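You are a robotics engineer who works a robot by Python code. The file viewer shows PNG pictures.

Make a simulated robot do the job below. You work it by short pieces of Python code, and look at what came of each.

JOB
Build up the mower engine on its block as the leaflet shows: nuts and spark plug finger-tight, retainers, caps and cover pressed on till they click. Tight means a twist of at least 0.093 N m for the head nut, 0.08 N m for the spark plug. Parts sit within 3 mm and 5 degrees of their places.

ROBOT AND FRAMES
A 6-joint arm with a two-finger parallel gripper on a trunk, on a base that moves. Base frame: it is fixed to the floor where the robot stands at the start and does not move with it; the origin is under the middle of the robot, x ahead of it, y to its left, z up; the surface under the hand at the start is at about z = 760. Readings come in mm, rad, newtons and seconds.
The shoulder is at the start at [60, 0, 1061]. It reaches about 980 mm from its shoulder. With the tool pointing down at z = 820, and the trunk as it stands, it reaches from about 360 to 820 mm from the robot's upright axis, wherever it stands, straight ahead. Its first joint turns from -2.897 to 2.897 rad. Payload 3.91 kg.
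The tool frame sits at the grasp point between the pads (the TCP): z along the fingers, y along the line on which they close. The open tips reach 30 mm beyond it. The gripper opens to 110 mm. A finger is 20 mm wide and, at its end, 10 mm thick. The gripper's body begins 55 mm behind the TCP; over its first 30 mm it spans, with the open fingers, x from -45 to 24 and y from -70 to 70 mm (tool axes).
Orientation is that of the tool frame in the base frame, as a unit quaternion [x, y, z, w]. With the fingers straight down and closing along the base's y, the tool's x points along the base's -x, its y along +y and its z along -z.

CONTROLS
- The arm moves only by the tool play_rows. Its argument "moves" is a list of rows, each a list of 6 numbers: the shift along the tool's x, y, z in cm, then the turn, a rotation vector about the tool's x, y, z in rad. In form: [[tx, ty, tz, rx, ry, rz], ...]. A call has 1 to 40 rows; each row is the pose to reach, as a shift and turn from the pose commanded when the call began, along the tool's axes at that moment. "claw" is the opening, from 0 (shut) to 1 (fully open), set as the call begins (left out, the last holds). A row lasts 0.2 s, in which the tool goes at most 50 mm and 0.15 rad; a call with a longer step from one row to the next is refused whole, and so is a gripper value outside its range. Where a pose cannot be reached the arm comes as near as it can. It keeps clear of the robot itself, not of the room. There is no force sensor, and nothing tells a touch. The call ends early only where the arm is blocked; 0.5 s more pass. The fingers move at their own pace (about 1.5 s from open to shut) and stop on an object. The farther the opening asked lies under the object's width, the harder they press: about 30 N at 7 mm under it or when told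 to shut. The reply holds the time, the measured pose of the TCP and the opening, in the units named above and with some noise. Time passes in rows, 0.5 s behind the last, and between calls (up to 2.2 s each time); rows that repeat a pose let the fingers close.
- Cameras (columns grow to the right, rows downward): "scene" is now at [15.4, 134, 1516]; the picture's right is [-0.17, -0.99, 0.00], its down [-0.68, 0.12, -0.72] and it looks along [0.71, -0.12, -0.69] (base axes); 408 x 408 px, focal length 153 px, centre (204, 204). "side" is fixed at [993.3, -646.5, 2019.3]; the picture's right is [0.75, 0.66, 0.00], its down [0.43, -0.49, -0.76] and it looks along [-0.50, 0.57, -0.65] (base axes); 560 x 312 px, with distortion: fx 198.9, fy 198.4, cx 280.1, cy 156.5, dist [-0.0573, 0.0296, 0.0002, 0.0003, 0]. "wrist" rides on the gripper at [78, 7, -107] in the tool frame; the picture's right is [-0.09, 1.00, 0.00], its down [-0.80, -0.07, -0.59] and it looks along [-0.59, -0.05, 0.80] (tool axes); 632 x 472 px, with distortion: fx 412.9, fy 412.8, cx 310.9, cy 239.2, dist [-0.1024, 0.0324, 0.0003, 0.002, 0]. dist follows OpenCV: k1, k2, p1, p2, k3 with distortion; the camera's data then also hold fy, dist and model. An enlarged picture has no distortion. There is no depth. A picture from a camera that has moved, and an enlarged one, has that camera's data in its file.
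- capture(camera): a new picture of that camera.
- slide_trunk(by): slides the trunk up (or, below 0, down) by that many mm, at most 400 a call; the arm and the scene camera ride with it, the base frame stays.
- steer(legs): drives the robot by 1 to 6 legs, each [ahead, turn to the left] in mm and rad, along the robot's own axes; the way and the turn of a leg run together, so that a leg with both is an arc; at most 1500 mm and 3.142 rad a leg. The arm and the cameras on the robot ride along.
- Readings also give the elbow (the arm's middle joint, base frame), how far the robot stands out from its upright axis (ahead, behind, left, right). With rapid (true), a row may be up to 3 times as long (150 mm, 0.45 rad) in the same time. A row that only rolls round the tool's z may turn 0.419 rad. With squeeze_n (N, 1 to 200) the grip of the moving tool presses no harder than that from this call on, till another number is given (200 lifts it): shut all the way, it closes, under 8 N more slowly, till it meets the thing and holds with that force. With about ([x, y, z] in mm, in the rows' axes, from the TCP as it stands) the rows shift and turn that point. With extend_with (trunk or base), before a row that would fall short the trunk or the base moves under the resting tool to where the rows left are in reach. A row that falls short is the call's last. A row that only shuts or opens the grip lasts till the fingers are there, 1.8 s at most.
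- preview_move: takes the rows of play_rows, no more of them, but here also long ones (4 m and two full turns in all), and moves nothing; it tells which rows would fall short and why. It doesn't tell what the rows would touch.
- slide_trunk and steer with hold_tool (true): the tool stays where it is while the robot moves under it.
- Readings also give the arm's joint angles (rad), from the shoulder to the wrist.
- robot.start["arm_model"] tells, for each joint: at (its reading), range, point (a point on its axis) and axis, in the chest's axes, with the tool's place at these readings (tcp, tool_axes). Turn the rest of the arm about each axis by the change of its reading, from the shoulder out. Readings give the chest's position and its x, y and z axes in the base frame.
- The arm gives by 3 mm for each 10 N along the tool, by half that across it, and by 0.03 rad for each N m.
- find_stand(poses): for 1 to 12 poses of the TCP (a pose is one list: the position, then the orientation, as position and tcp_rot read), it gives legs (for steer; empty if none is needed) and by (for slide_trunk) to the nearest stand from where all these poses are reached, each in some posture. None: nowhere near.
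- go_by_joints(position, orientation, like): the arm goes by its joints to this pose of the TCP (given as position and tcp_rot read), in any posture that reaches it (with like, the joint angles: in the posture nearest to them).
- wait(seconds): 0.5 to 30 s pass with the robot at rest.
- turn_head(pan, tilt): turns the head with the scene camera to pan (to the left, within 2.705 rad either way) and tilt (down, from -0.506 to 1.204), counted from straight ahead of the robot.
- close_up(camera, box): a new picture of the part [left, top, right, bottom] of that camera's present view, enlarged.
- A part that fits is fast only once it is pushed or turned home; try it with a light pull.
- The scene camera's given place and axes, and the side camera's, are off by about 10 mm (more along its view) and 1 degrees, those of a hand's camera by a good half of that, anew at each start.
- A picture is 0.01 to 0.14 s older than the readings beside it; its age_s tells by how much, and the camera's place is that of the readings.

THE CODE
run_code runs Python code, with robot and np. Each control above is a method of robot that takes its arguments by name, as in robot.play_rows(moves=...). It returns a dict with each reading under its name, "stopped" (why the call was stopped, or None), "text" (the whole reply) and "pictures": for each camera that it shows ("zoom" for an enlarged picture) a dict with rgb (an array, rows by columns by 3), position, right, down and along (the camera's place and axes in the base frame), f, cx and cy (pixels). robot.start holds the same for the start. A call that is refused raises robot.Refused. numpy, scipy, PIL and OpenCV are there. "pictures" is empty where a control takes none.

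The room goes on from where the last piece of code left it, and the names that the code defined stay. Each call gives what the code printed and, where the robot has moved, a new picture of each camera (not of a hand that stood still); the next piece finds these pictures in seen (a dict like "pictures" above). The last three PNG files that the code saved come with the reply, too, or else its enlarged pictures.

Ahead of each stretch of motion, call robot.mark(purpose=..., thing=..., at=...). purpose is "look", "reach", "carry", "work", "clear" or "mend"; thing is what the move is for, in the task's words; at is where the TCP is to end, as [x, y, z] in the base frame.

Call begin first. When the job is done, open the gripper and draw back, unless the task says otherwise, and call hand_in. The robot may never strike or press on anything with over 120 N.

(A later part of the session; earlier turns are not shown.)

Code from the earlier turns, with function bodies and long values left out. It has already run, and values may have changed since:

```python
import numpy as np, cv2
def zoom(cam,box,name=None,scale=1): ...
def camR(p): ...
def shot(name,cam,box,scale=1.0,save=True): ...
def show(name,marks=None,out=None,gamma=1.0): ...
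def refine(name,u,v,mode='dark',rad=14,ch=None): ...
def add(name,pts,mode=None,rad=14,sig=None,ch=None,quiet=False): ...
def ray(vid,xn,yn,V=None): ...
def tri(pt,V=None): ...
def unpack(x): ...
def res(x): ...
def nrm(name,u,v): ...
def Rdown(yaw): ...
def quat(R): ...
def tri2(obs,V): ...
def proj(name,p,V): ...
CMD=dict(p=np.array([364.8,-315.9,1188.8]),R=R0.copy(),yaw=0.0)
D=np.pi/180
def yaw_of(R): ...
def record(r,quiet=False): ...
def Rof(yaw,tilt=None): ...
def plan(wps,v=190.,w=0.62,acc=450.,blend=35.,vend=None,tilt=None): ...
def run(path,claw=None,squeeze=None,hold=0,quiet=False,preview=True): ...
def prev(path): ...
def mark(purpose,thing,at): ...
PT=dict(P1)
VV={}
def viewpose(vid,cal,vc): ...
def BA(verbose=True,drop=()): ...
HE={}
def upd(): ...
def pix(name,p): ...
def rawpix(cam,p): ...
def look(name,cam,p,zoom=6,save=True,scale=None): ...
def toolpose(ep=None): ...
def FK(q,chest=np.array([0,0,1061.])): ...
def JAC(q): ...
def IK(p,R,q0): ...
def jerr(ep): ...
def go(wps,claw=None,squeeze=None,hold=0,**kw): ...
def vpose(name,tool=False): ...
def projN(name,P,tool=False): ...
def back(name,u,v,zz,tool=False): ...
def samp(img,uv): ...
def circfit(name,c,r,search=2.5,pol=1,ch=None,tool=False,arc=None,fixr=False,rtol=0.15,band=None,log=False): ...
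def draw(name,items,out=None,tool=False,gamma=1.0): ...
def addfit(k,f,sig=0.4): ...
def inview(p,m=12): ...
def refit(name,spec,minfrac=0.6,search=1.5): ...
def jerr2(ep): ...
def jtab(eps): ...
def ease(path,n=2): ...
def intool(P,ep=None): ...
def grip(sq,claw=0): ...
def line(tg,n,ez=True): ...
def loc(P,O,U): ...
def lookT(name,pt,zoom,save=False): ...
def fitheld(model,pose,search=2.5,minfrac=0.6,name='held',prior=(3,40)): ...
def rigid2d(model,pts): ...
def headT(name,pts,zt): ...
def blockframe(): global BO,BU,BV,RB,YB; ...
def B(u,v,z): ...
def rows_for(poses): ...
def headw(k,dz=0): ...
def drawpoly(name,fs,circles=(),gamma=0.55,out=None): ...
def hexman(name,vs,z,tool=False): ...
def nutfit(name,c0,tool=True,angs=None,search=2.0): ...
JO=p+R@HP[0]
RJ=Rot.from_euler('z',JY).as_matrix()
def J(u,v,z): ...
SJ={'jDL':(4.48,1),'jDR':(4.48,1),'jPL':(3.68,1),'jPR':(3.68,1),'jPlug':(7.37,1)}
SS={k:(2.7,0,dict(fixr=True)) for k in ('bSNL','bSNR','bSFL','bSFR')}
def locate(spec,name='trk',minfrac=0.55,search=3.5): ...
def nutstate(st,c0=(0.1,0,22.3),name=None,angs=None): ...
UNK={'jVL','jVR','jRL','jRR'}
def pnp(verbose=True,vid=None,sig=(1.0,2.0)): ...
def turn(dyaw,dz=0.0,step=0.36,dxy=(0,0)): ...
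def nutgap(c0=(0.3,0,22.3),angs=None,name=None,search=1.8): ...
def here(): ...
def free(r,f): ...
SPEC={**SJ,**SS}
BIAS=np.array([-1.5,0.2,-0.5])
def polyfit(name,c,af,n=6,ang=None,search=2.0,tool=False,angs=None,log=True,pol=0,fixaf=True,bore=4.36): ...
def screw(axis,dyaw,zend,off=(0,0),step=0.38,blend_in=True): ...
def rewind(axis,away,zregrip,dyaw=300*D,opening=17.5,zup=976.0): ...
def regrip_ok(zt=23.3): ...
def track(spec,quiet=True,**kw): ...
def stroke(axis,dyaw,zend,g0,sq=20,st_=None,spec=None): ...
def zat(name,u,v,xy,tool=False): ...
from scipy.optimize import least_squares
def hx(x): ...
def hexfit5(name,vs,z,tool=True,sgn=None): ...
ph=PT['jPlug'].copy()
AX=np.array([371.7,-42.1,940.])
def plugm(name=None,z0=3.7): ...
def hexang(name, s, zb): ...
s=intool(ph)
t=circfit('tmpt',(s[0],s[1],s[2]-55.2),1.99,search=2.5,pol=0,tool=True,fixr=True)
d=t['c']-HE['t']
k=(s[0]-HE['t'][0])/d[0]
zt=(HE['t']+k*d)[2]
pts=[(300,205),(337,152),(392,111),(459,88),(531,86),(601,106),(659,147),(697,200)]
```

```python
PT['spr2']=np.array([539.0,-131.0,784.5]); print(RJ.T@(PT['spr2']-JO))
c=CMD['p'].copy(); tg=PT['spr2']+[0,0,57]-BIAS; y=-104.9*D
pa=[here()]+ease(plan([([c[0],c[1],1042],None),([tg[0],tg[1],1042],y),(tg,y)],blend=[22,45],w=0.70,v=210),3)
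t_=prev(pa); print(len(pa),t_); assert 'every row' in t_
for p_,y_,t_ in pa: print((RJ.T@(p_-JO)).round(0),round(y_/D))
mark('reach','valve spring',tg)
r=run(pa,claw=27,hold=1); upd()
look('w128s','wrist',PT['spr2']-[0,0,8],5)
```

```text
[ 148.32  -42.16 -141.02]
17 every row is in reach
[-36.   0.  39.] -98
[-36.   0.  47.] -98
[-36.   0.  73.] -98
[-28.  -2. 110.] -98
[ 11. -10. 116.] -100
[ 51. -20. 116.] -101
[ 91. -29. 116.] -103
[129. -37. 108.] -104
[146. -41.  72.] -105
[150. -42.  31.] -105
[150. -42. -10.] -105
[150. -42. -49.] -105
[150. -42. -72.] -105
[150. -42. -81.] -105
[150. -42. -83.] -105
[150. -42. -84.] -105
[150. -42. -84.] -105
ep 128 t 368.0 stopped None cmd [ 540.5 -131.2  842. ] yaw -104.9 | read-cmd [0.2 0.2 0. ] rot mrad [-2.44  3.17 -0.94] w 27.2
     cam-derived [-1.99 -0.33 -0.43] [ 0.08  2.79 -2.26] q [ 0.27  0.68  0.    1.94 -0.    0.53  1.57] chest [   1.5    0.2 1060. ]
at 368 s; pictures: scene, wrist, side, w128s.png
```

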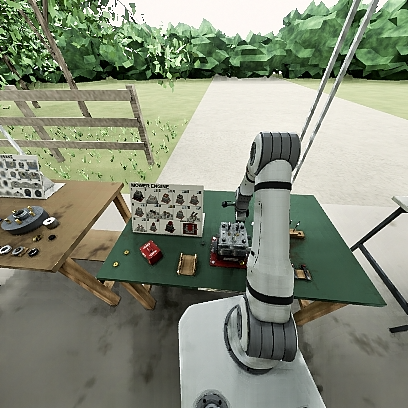

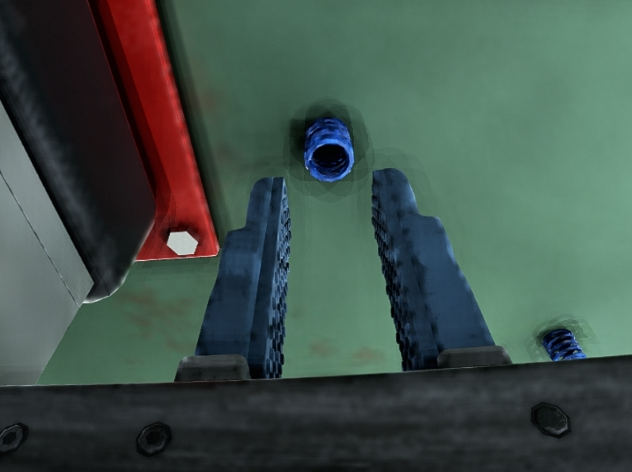

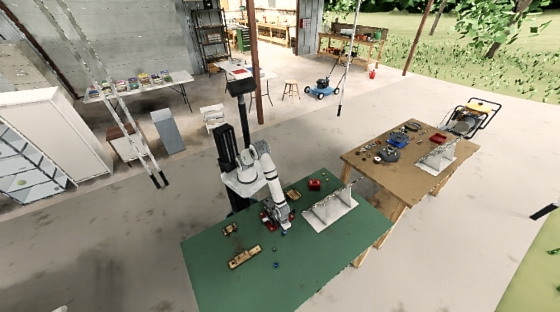

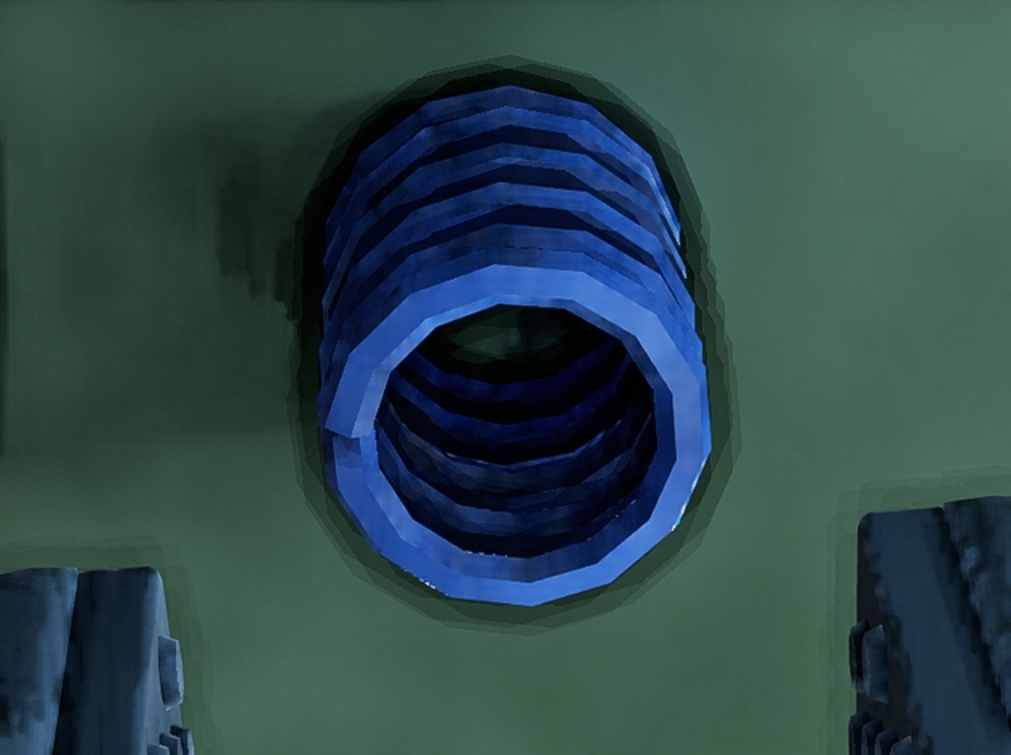

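```python
print(back('w128s',517,432,57.2,True),back('w128s',508,85,81.3,True),back('w128s',319,400,58.2,True),back('w128s',711,420,58.2,True))
# far face of block: base plate edge / crankcase in tool frame
shot('w128b','wrist',[0,100,260,390],1.6,save=False)
print('plate corner',back('w128b',*( (np.array(projN('w128b',np.array([0,-45,76.]),True))*1.6)),76,True))
look('d128','side',[520,-120,880],6)
```

```text
[ 1.65  0.91 57.2 ] [10.28  1.83 81.3 ] [ 3.71 -8.73 58.2 ] [ 1.01 10.56 58.2 ]
plate corner [  0. -45.  76.]
at 368 s; pictures: d128.png
```

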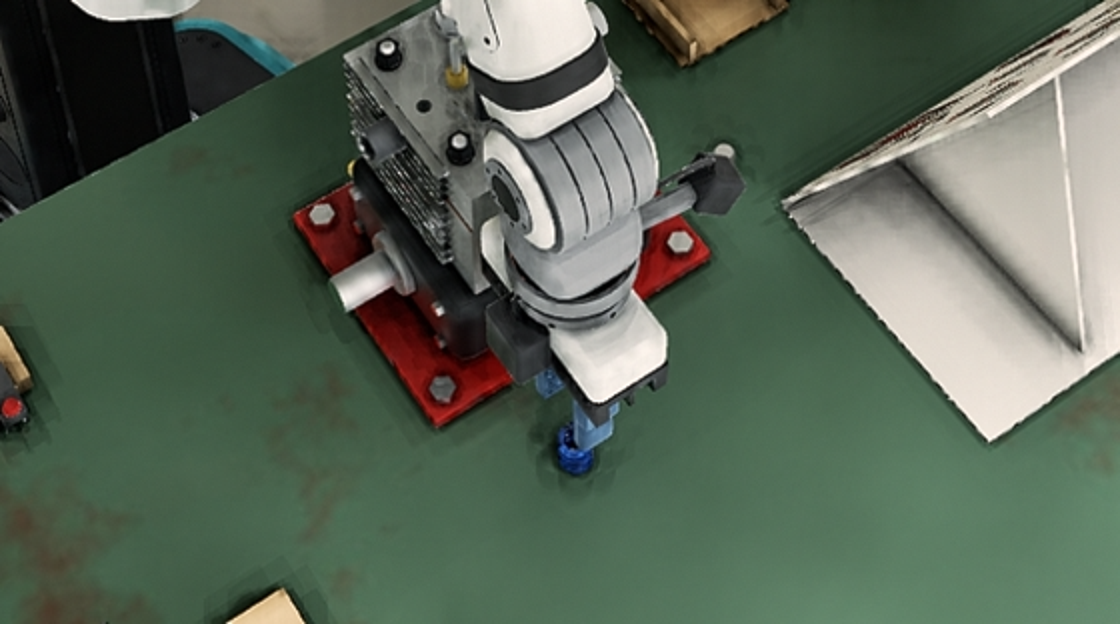

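```python
tg=CMD['p']+CMD['R']@np.array([1.0,0.75,40.5])
mark('reach','valve spring',tg)
r=run(ease(plan([(tg,None)],v=120),2))
r=grip(15); upd()
lookT('w130s',[0,0,27],4,True)
```

```text
ep 129 t 369.4 stopped None cmd [ 541.48 -130.43  801.5 ] yaw -104.9 | read-cmd [0.52 0.33 0.1 ] rot mrad [-2.44  3.17 -3.74] w 27.2
     cam-derived [-1.28 -1.21  0.81] [-2.03  2.39 -2.95] q [ 0.26  0.76  0.    1.93 -0.    0.45  1.57] chest [   1.5    0.2 1060. ]
ep 130 t 370.4 stopped None cmd [ 541.48 -130.43  801.5 ] yaw -104.9 | read-cmd [ 0.92  0.33 -0.1 ] rot mrad [-2.44  3.17 -3.74] w 19.6
     cam-derived [-0.89 -1.23  0.62] [-2.13  2.49 -2.93] q [ 0.26  0.76  0.    1.93 -0.    0.46  1.57] chest [   1.5    0.2 1060. ]
at 370 s; pictures: scene, wrist, side, w130s.png
```

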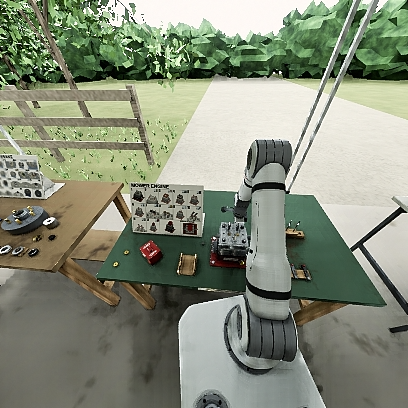

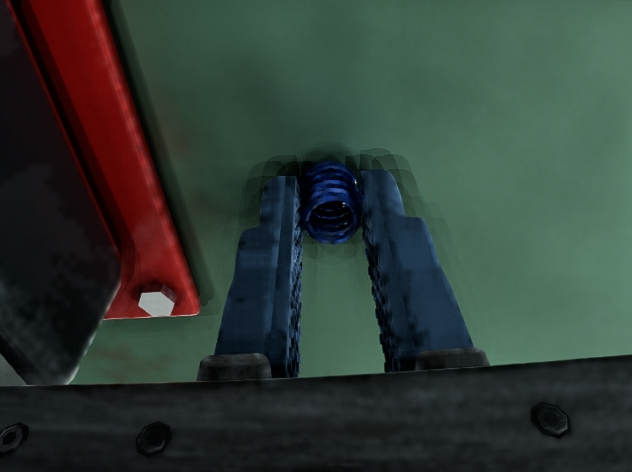

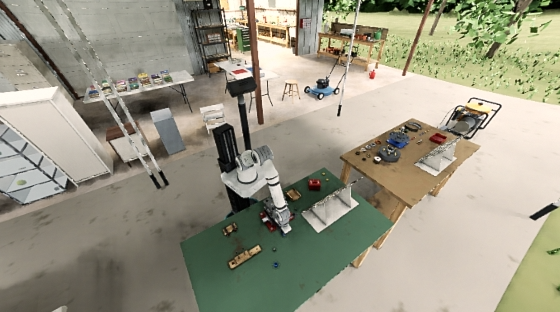

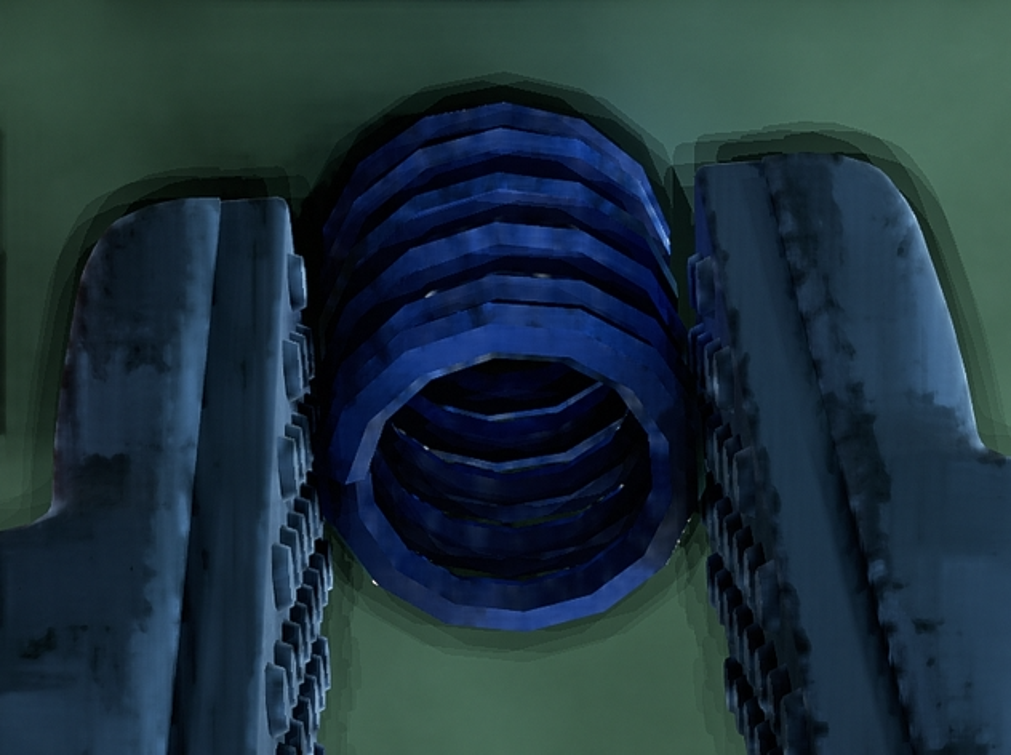

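```python
print(back('w130s',512,478,17,True),back('w130s',503,102,41,True))
ST=np.array([0.6,0.0,42.0]); y=-14.9*D; c=CMD['p'].copy(); vl=J(-4,19,0)
tg=vl+np.array([0,0,15+42])-Rdown(y)@np.array([ST[0],ST[1],0])-BIAS
pa=ease(plan([([c[0],c[1],900],None),([c[0],c[1],1048],-62*D),([tg[0],tg[1],1048],y),(tg,y)],blend=[20,40,14],w=0.70,v=200),3)
t_=prev(pa); print(len(pa),t_); assert 'every row' in t_
for p_,y_,t_ in pa: print((RJ.T@(p_-JO)).round(0),round(y_/D))
mark('carry','valve spring',tg)
r=run(pa,hold=1); upd()
o=locate({k:SJ[k] for k in ['jDL','jDR','jPL','jPR']}|{k:SS[k] for k in ['bSNL']}|{k:SPEC[k] for k in ['jVR']},'w131j'); print(intool(vl))
lookT('w131s',[0,0,33],4,False)
draw('w131s',[(intool(vl),6.0,True),(intool(vl+[0,0,36.5]),2.05,True),((0.6,0,17),9.3,True),((0.6,0,41),9.6,True)])
```

```text
[ 0.61  0.02 17.  ] [ 9.05  0.99 41.  ]
21 every row is in reach
[ 151.  -41. -116.] -105
[151. -41. -91.] -105
[151. -41. -54.] -105
[151. -41. -16.] -102
[151. -41.  12.] -94
[151. -41.  39.] -86
[151. -41.  65.] -79
[151. -41.  91.] -71
[146. -39. 112.] -63
[129. -32. 121.] -56
[106. -23. 122.] -48
[ 81. -13. 122.] -40
[ 56.  -4. 122.] -33
[ 31.   6. 122.] -25
[  7.  16. 122.] -18
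[-2. 19. 90.] -15
[-2. 19. 68.] -15
[-2. 19. 60.] -15
[-2. 19. 58.] -15
[-2. 19. 58.] -15
[-2. 19. 57.] -15
ep 131 t 374.9 stopped None cmd [409.83 -32.78 983.02] yaw -14.9 | read-cmd [-1.83 -0.12 -0.52] rot mrad [-1.98  0.26 -2.8 ] w 19.6
     cam-derived [-1.19 -0.93 -1.31] [-2.01  0.6  -3.6 ] q [ 0.09  0.13  0.    2.33 -0.    0.68  0.17] chest [   1.4    0.2 1060. ]
pnp {'jDL': 0.2, 'jDR': 1.4, 'bSNL': 1.1}
   true-cmd [-2.12 -0.37 -1.74] rot [  0.41   1.65 -14.22]
[ 0.06  0.71 55.76]
at 375 s; pictures: scene, wrist, side, w131j.png, w131s.png
```

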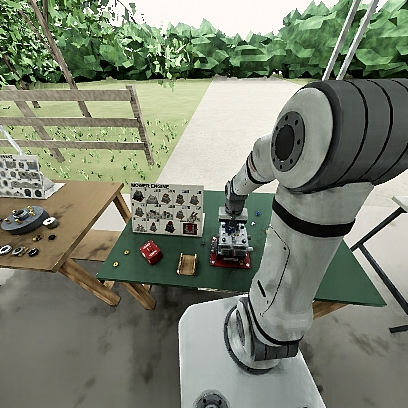

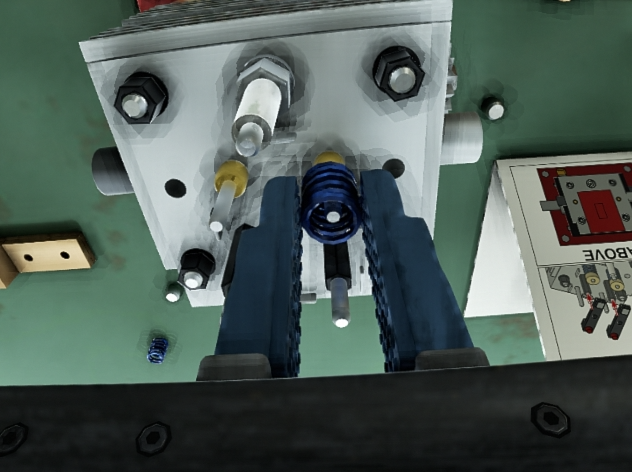

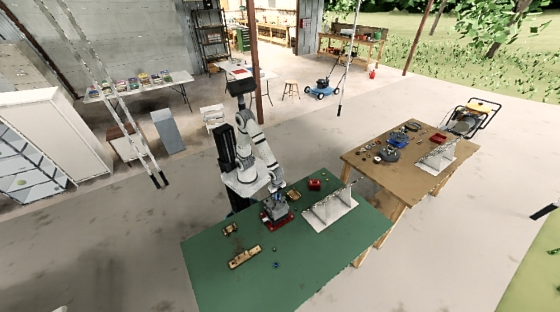

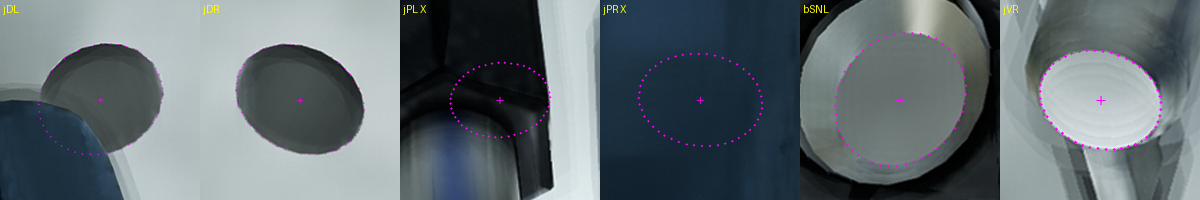

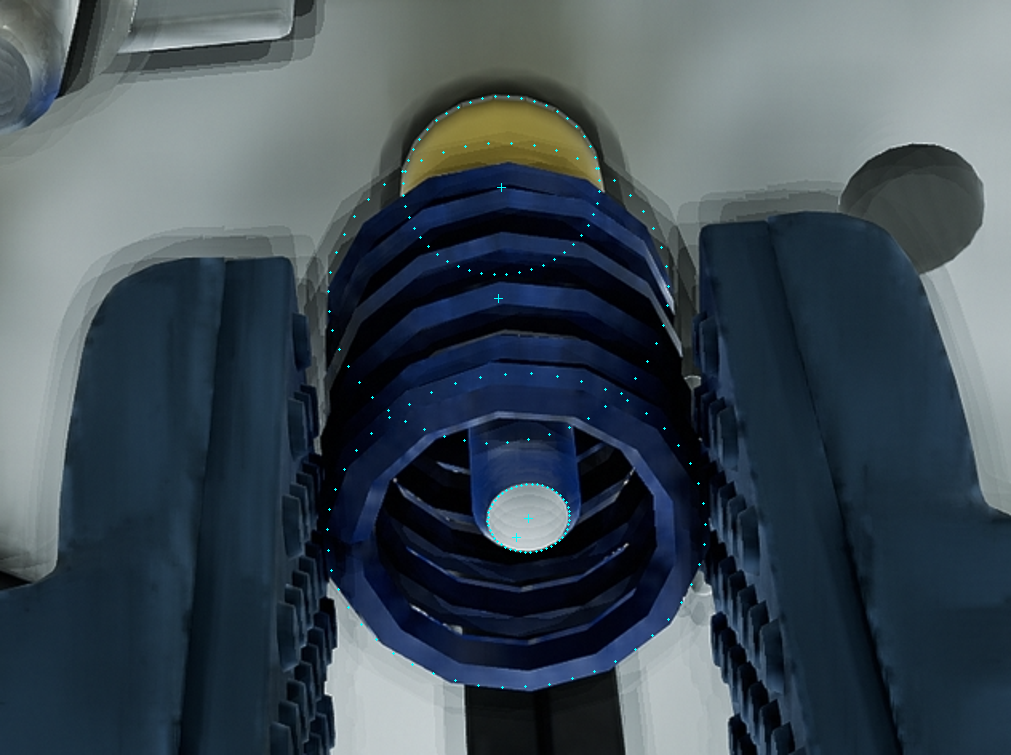

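```python
d=CMD['R']@np.array([0.0,0.55,0]); c=CMD['p'].copy(); tl=CMD['tilt']
tg=c+d; tg[2]=c[2]-14.2
mark('carry','valve spring',tg)
pa=[(c+d*a+np.array([0,0,(tg[2]-c[2])*b]),CMD['yaw'],tl) for a,b in [(0.8,0.05),(1,0.2),(1,0.45),(1,0.72),(1,0.92),(1,1)]]
r=run(pa,hold=1); upd()
SV={k:SJ[k] for k in ['jDR']}|{k:SS[k] for k in ['bSNL']}
UNK.clear()
o=locate(SV|{k:SPEC[k] for k in ['jVR','jVL','jRL']},'w132j'); print(intool(vl))
lookT('w132s',[0,0,27],4,False)
draw('w132s',[(intool(vl+[0,0,36.5]),2.05,True),((0.6,0,17),9.3,True),((0.0,0,40.3),9.4,True)])
```

```text
ep 132 t 376.4 stopped None cmd [409.97 -32.24 968.82] yaw -14.9 | read-cmd [ 0.43  0.94 -0.22] rot mrad [ 0.52  3.97 -2.8 ] w 19.6
     cam-derived [-1.48 -0.4  -0.69] [-0.86  3.93 -3.17] q [0.09 0.16 0.   2.35 0.   0.64 0.17] chest [   1.2    0.3 1060. ]
pnp {'jDR': 1.0, 'bSNL': 1.5, 'jVR': 0.9, 'jVL': 1.3, 'jRL': 2.0}
   true-cmd [-2.03 -0.7  -0.89] rot [  1.08   5.56 -15.76]
[ 0.08  0.47 42.41]
at 376 s; pictures: scene, wrist, side, w132j.png, w132s.png
```

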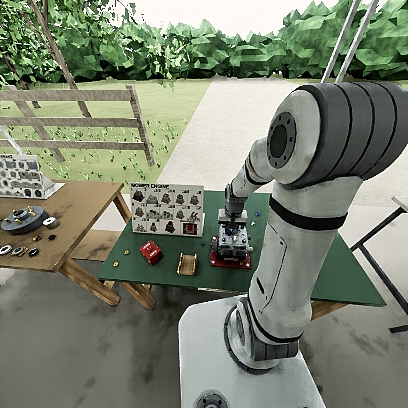

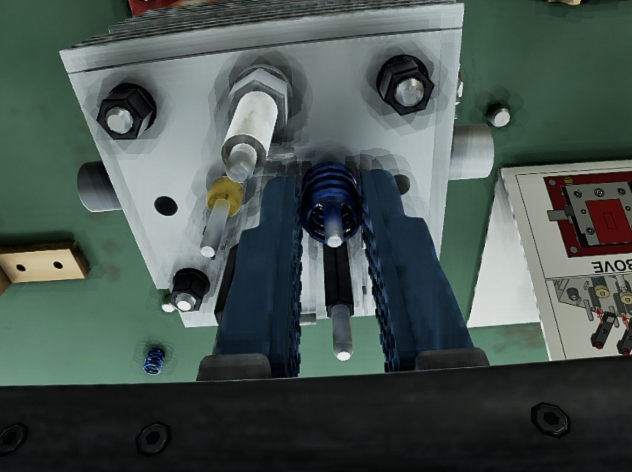

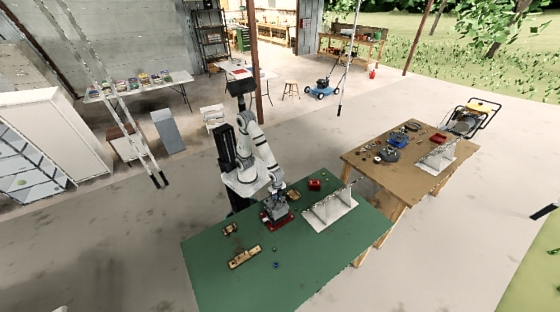

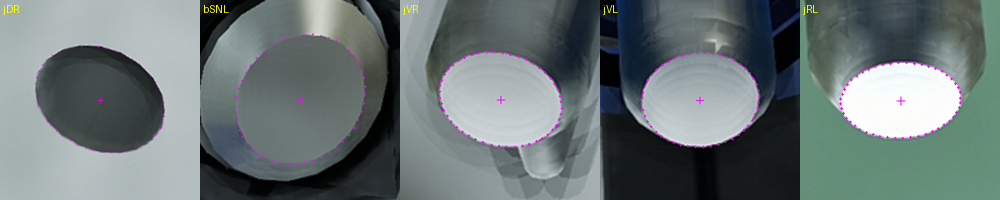

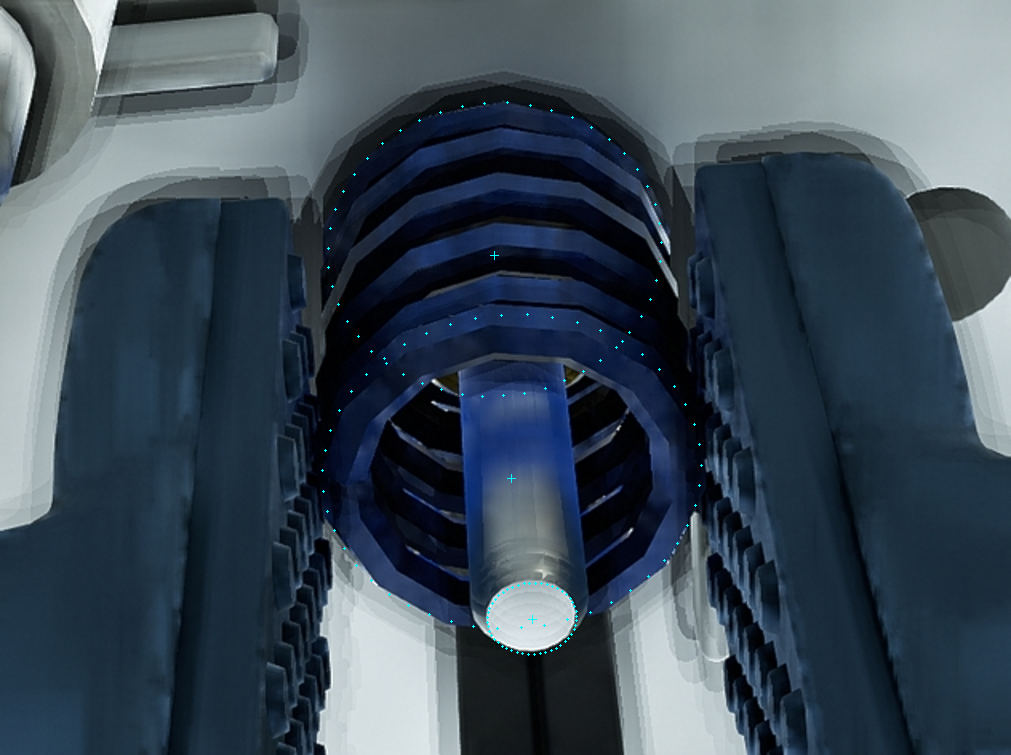

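```python
look('w132b','wrist',PT['spr1']-[0,0,8],6,save=False)
f=circfit('w132b',[638.3,-313.4,784.5],9.25,search=4,pol=0,fixr=True); print(f['c'],f['frac']); draw('w132b',[f])
look('w132l','wrist',[560,110,830],2.5,save=False)
c=CMD['p'].copy(); tg=np.array([638.3,-313.4,841.5])-BIAS; y=-14.9*D
pa=[here()]+ease(plan([([c[0],c[1],1042],None),([520,-170,1030],y),([tg[0],tg[1],900],y),(tg,y)],blend=[20,60,30],w=0.70,v=220),3)
t_=prev(pa); print(len(pa),t_); assert 'every row' in t_
for p_,y_,t_ in pa[:9]: print((RJ.T@(p_-JO)).round(0),round(y_/D))
mark('reach','valve spring',tg)
r=run(pa,claw=26,hold=1); upd()
look('w133s','wrist',PT['spr1']-[0,0,8],5)
```

```text
[ 634.21 -314.33  784.5 ] 0.7
19 every row is in reach
[-2. 20. 43.] -15
[-2. 20. 51.] -15
[-2. 20. 75.] -15
[  5.  14. 110.] -15
[ 38. -10. 113.] -15
[ 72. -34. 110.] -15
[105. -59. 106.] -15
[137. -82.  95.] -15
[ 168. -104.   77.] -15
ep 133 t 381.0 stopped None cmd [ 639.8 -313.6  842. ] yaw -14.9 | read-cmd [-1.4 -0.4 -1.1] rot mrad [ 0.    0.   -0.82] w 26.3
     cam-derived [-1.19  0.02  0.75] [ 1.17  0.29 -2.42] q [ 0.5   0.97  0.    1.3   0.    0.87 -0.23] chest [   1.5    0.2 1060. ]
at 381 s; pictures: scene, wrist, side, w132b.png, w133s.png
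```

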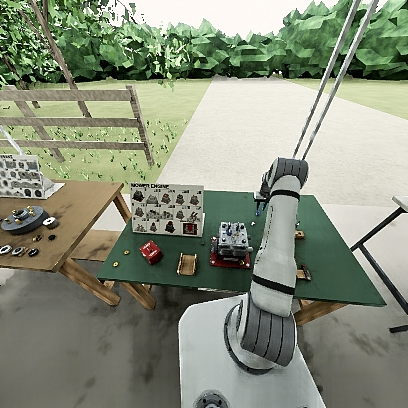

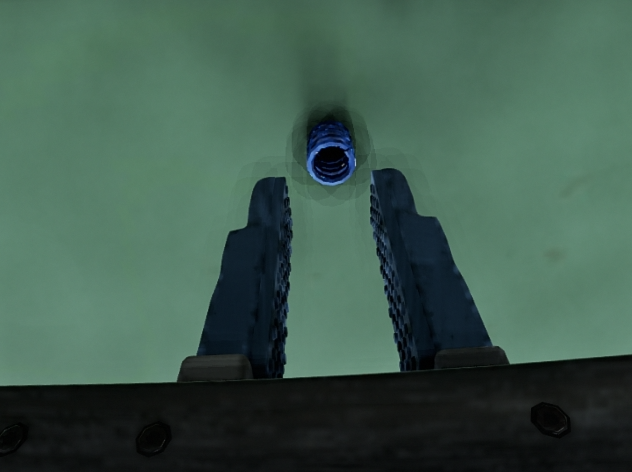

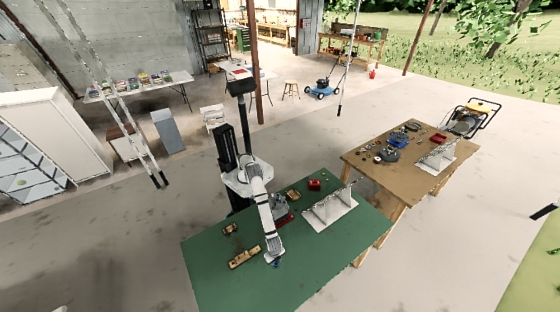

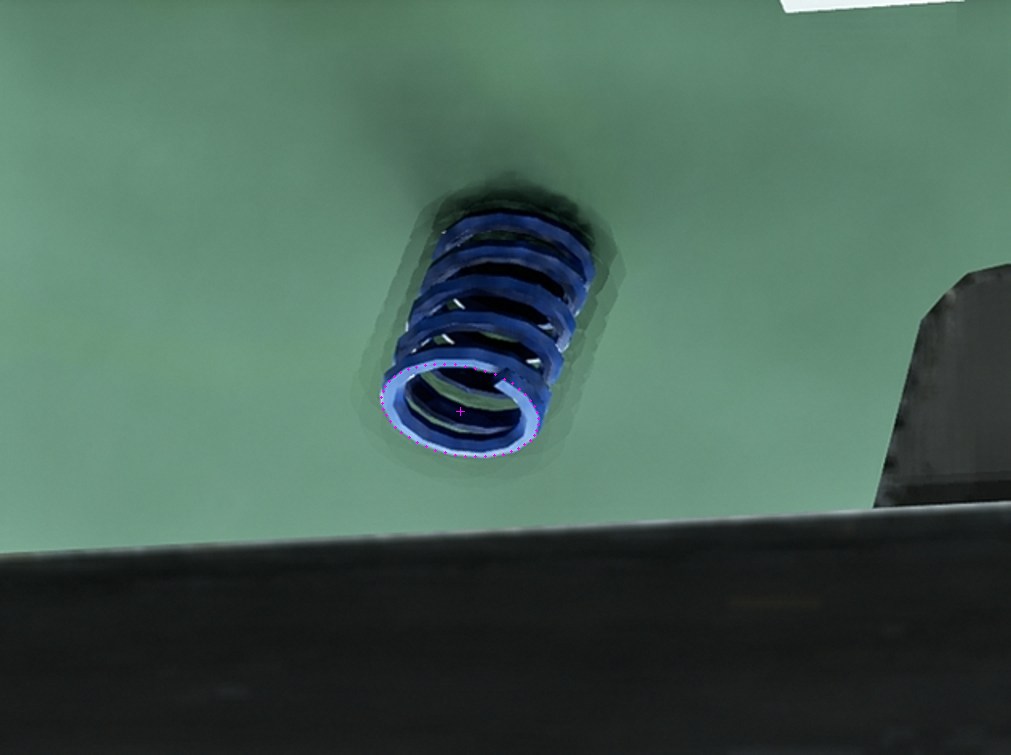

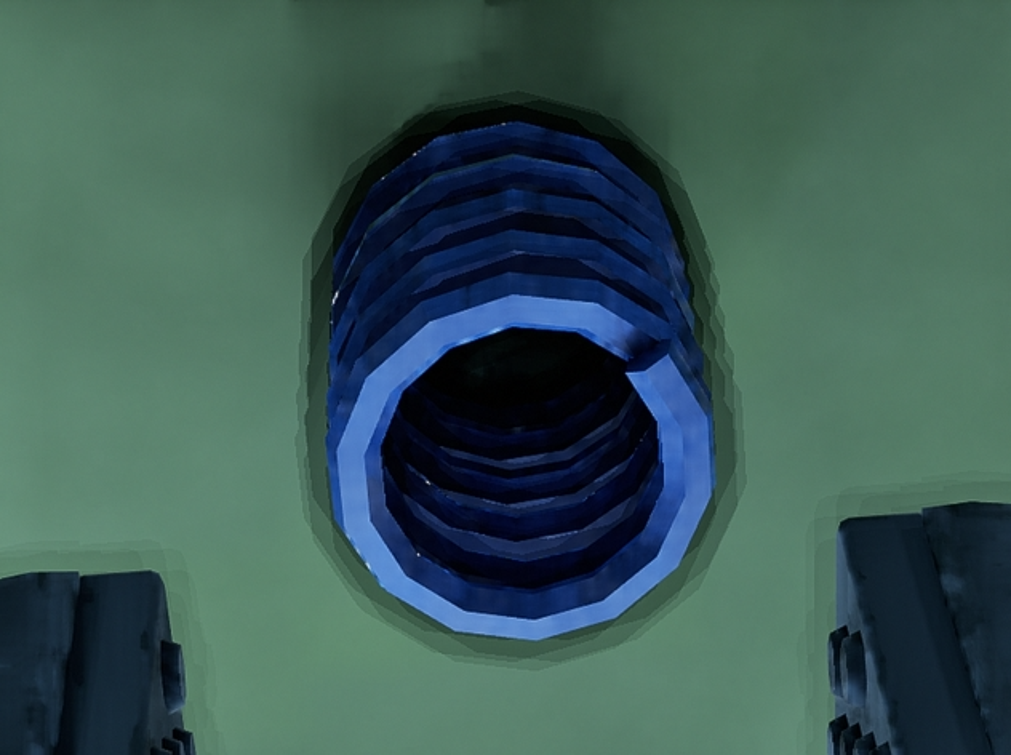

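```python
p1=back('w133s',524,467,57.2,True); print(p1,back('w133s',515,121,81.3,True),back('w133s',329,440,58.2,True),back('w133s',716,460,58.2,True))
tg=CMD['p']+CMD['R']@np.array([0.8*(p1[0]-0.4),0.8*p1[1],40.5])
mark('reach','valve spring',tg)
r=run(ease(plan([(tg,None)],v=120),2))
r=grip(15); upd()
lookT('w135s',[0,0,27],4,True)
```

```text
[-0.04  1.64 57.2 ] [ 8.49  2.62 81.3 ] [ 1.75 -7.94 58.2 ] [-0.96 11.24 58.2 ]
ep 134 t 382.3 stopped None cmd [ 640.48 -312.43  801.5 ] yaw -14.9 | read-cmd [-1.18 -0.17 -0.  ] rot mrad [ 0.   0.  -2.8] w 26.3
     cam-derived [-1.86 -0.8  -0.9 ] [ 0.83  1.04 -2.59] q [ 0.49  1.03  0.    1.29  0.    0.81 -0.23] chest [   1.4    0.2 1060. ]
ep 135 t 383.3 stopped None cmd [ 640.48 -312.43  801.5 ] yaw -14.9 | read-cmd [-0.98 -0.27 -0.1 ] rot mrad [ 0.    0.   -0.82] w 19.5
     cam-derived [-1.56 -0.81 -1.  ] [ 0.68  1.1  -2.46] q [ 0.49  1.04  0.    1.29  0.    0.81 -0.23] chest [   1.5    0.2 1060. ]
at 383 s; pictures: scene, wrist, side, w135s.png
```

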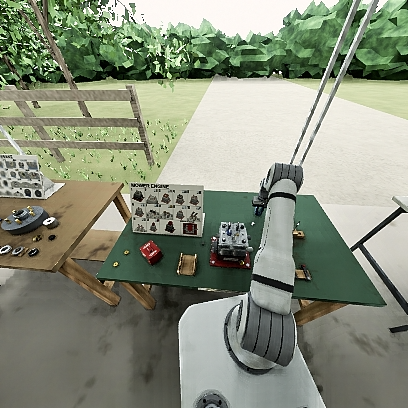

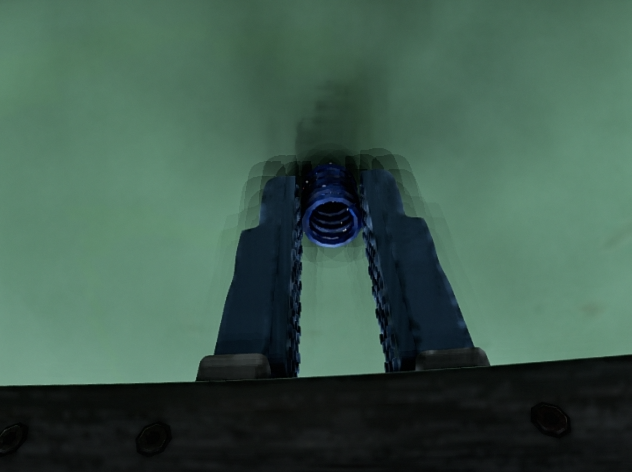

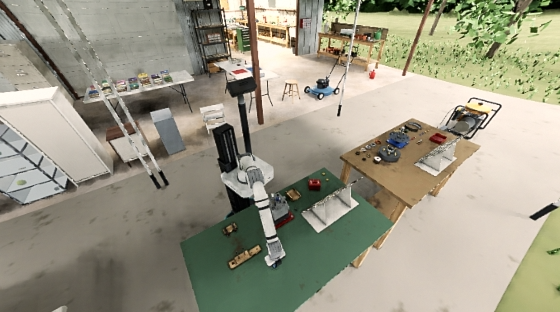

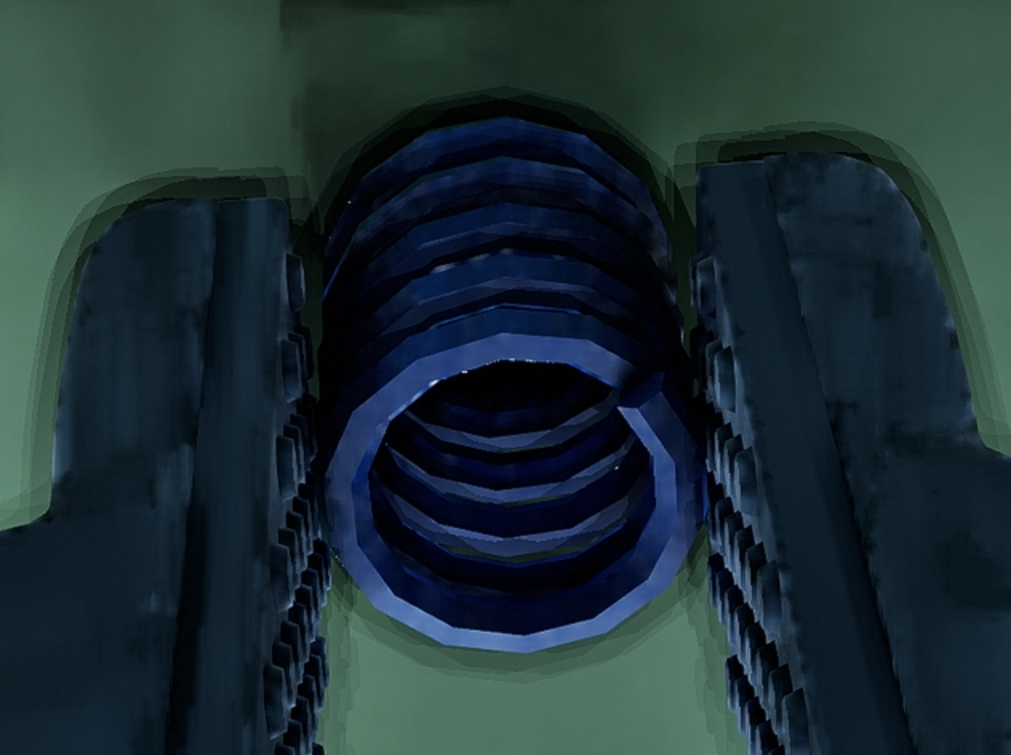

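```python
print(back('w135s',514,493,17,True),back('w135s',506,117,41,True))
ST=np.array([-0.4,0.0,41.5]); y=-14.9*D; c=CMD['p'].copy(); vr=J(-4,-19,0)
BE=np.array([-2.0,-0.4,-1.0])
tg=vr+np.array([0,0,15+42])-Rdown(y)@np.array([ST[0],ST[1],0])-BE
pa=ease(plan([([c[0],c[1],870],None),([500,-170,1040],y),([tg[0],tg[1],1048],y),(tg,y)],blend=[25,60,14],w=0.70,v=210),3)
t_=prev(pa); print(len(pa),t_); assert 'every row' in t_
for p_,y_,t_ in pa[5:]: print((RJ.T@(p_-JO)).round(0),round(y_/D))
mark('carry','valve spring',tg)
r=run(pa,hold=1); upd()
o=locate({k:SJ[k] for k in ['jDL','jDR']}|{k:SS[k] for k in ['bSNL']}|{k:SPEC[k] for k in ['jVR','jVL','jRR']},'w136j'); print(intool(vr))
lookT('w136s',[0,0,33],4,False)
draw('w136s',[(intool(vr),6.0,True),(intool(vr+[0,0,36.5]),2.05,True),((-0.4,0,17),9.3,True),((-0.7,0,40.3),9.4,True)])
```

```text
[-0.29  0.07 17.  ] [ 8.14  1.1  41.  ]
18 every row is in reach
[ 205. -139.   31.] -15
[ 178. -123.   58.] -15
[ 149. -106.   81.] -15
[118. -88. 102.] -15
[ 84. -69. 115.] -15
[ 49. -48. 119.] -15
[ 13. -27. 121.] -15
[ -3. -18.  93.] -15
[ -3. -18.  69.] -15
[ -2. -18.  61.] -15
[ -3. -18.  58.] -15
[ -3. -18.  58.] -15
[ -3. -18.  58.] -15
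ep 136 t 387.2 stopped None cmd [399.51 -68.62 983.52] yaw -14.9 | read-cmd [ 0.09 -0.78 -1.12] rot mrad [ 0.    0.   -0.82] w 19.4
     cam-derived [-1.46 -0.94 -1.1 ] [-0.33 -0.16 -2.66] q [0.2  0.12 0.   2.35 0.   0.67 0.06] chest [   1.5    0.2 1060. ]
pnp {'jDL': 0.3, 'jDR': 1.1, 'bSNL': 0.8, 'jVR': 0.5, 'jVL': 1.2, 'jRR': 2.5}
   true-cmd [-2.2  -1.55 -1.42] rot [  1.51   0.6  -13.57]
[-0.34  1.09 56.58]
at 387 s; pictures: scene, wrist, side, w136j.png, w136s.png
```

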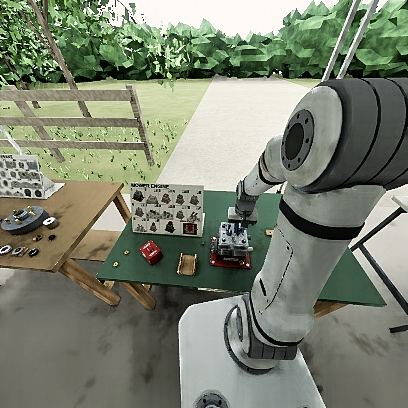

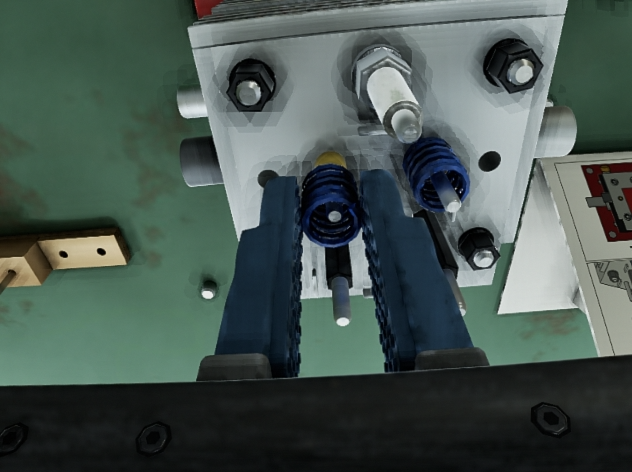

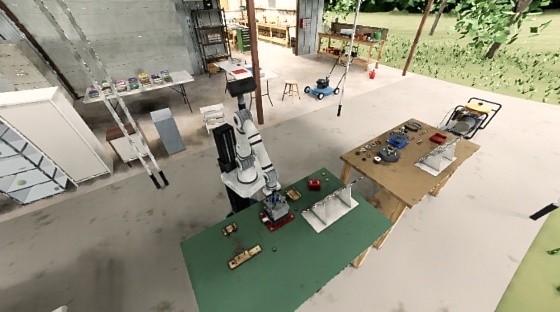

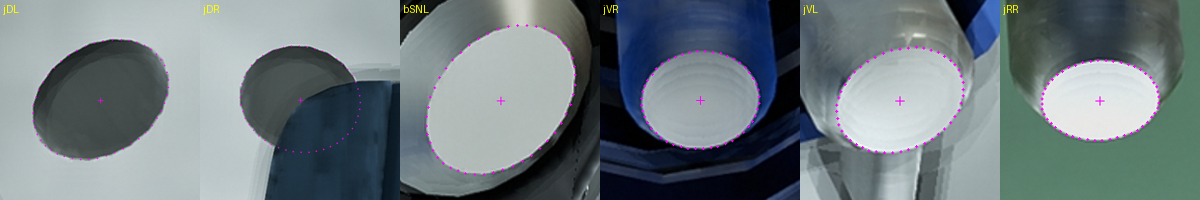

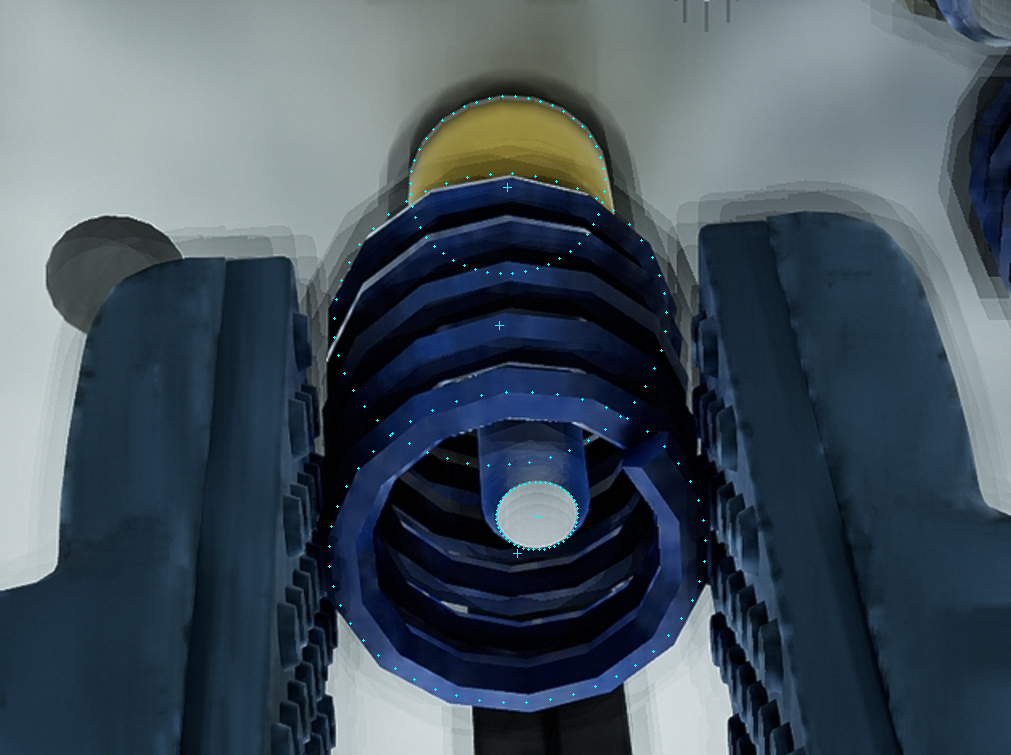

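```python
d=CMD['R']@np.array([0.1,0.9,0]); c=CMD['p'].copy(); tl=CMD['tilt']
tg=c+d; tg[2]=c[2]-15.0
mark('carry','valve spring',tg)
pa=[(c+d*a+np.array([0,0,(tg[2]-c[2])*b]),CMD['yaw'],tl) for a,b in [(0.8,0.05),(1,0.2),(1,0.45),(1,0.72),(1,0.92),(1,1)]]
r=run(pa,hold=1); upd()
o=locate({k:SJ[k] for k in ['jDL']}|{k:SS[k] for k in ['bSNL']}|{k:SPEC[k] for k in ['jVR','jVL','jRR']},None); print(intool(vr))
lookT('w137s',[0,0,27],4,False)
draw('w137s',[(intool(vr+[0,0,36.5]),2.05,True),((-0.4,0,17),9.3,True),((-0.7,0,40.3),9.4,True)])
look('s137r','scene',(PT['ret1']+PT['ret2'])/2,6,save=False); draw('s137r',[(PT['ret1'],11),(PT['ret2'],11)])
look('s137l','scene',[660,260,890],5)
```

```text
ep 137 t 388.8 stopped None cmd [399.64 -67.72 968.52] yaw -14.9 | read-cmd [-0.84  0.22 -0.92] rot mrad [ 0.    0.   -0.82] w 19.4
     cam-derived [-1.06 -0.72 -1.31] [ 0.11 -1.54 -3.15] q [0.2  0.15 0.   2.36 0.   0.63 0.07] chest [   1.5    0.2 1060. ]
pnp {'jDL': 0.8, 'bSNL': 1.2, 'jVR': 0.5, 'jVL': 1.6, 'jRR': 2.3}
   true-cmd [-1.8  -0.54 -0.92] rot [  3.7   -1.03 -10.94]
[-0.28 -0.97 42.08]
at 389 s; pictures: scene, wrist, side, w137s.png, s137r.png, s137l.png
```

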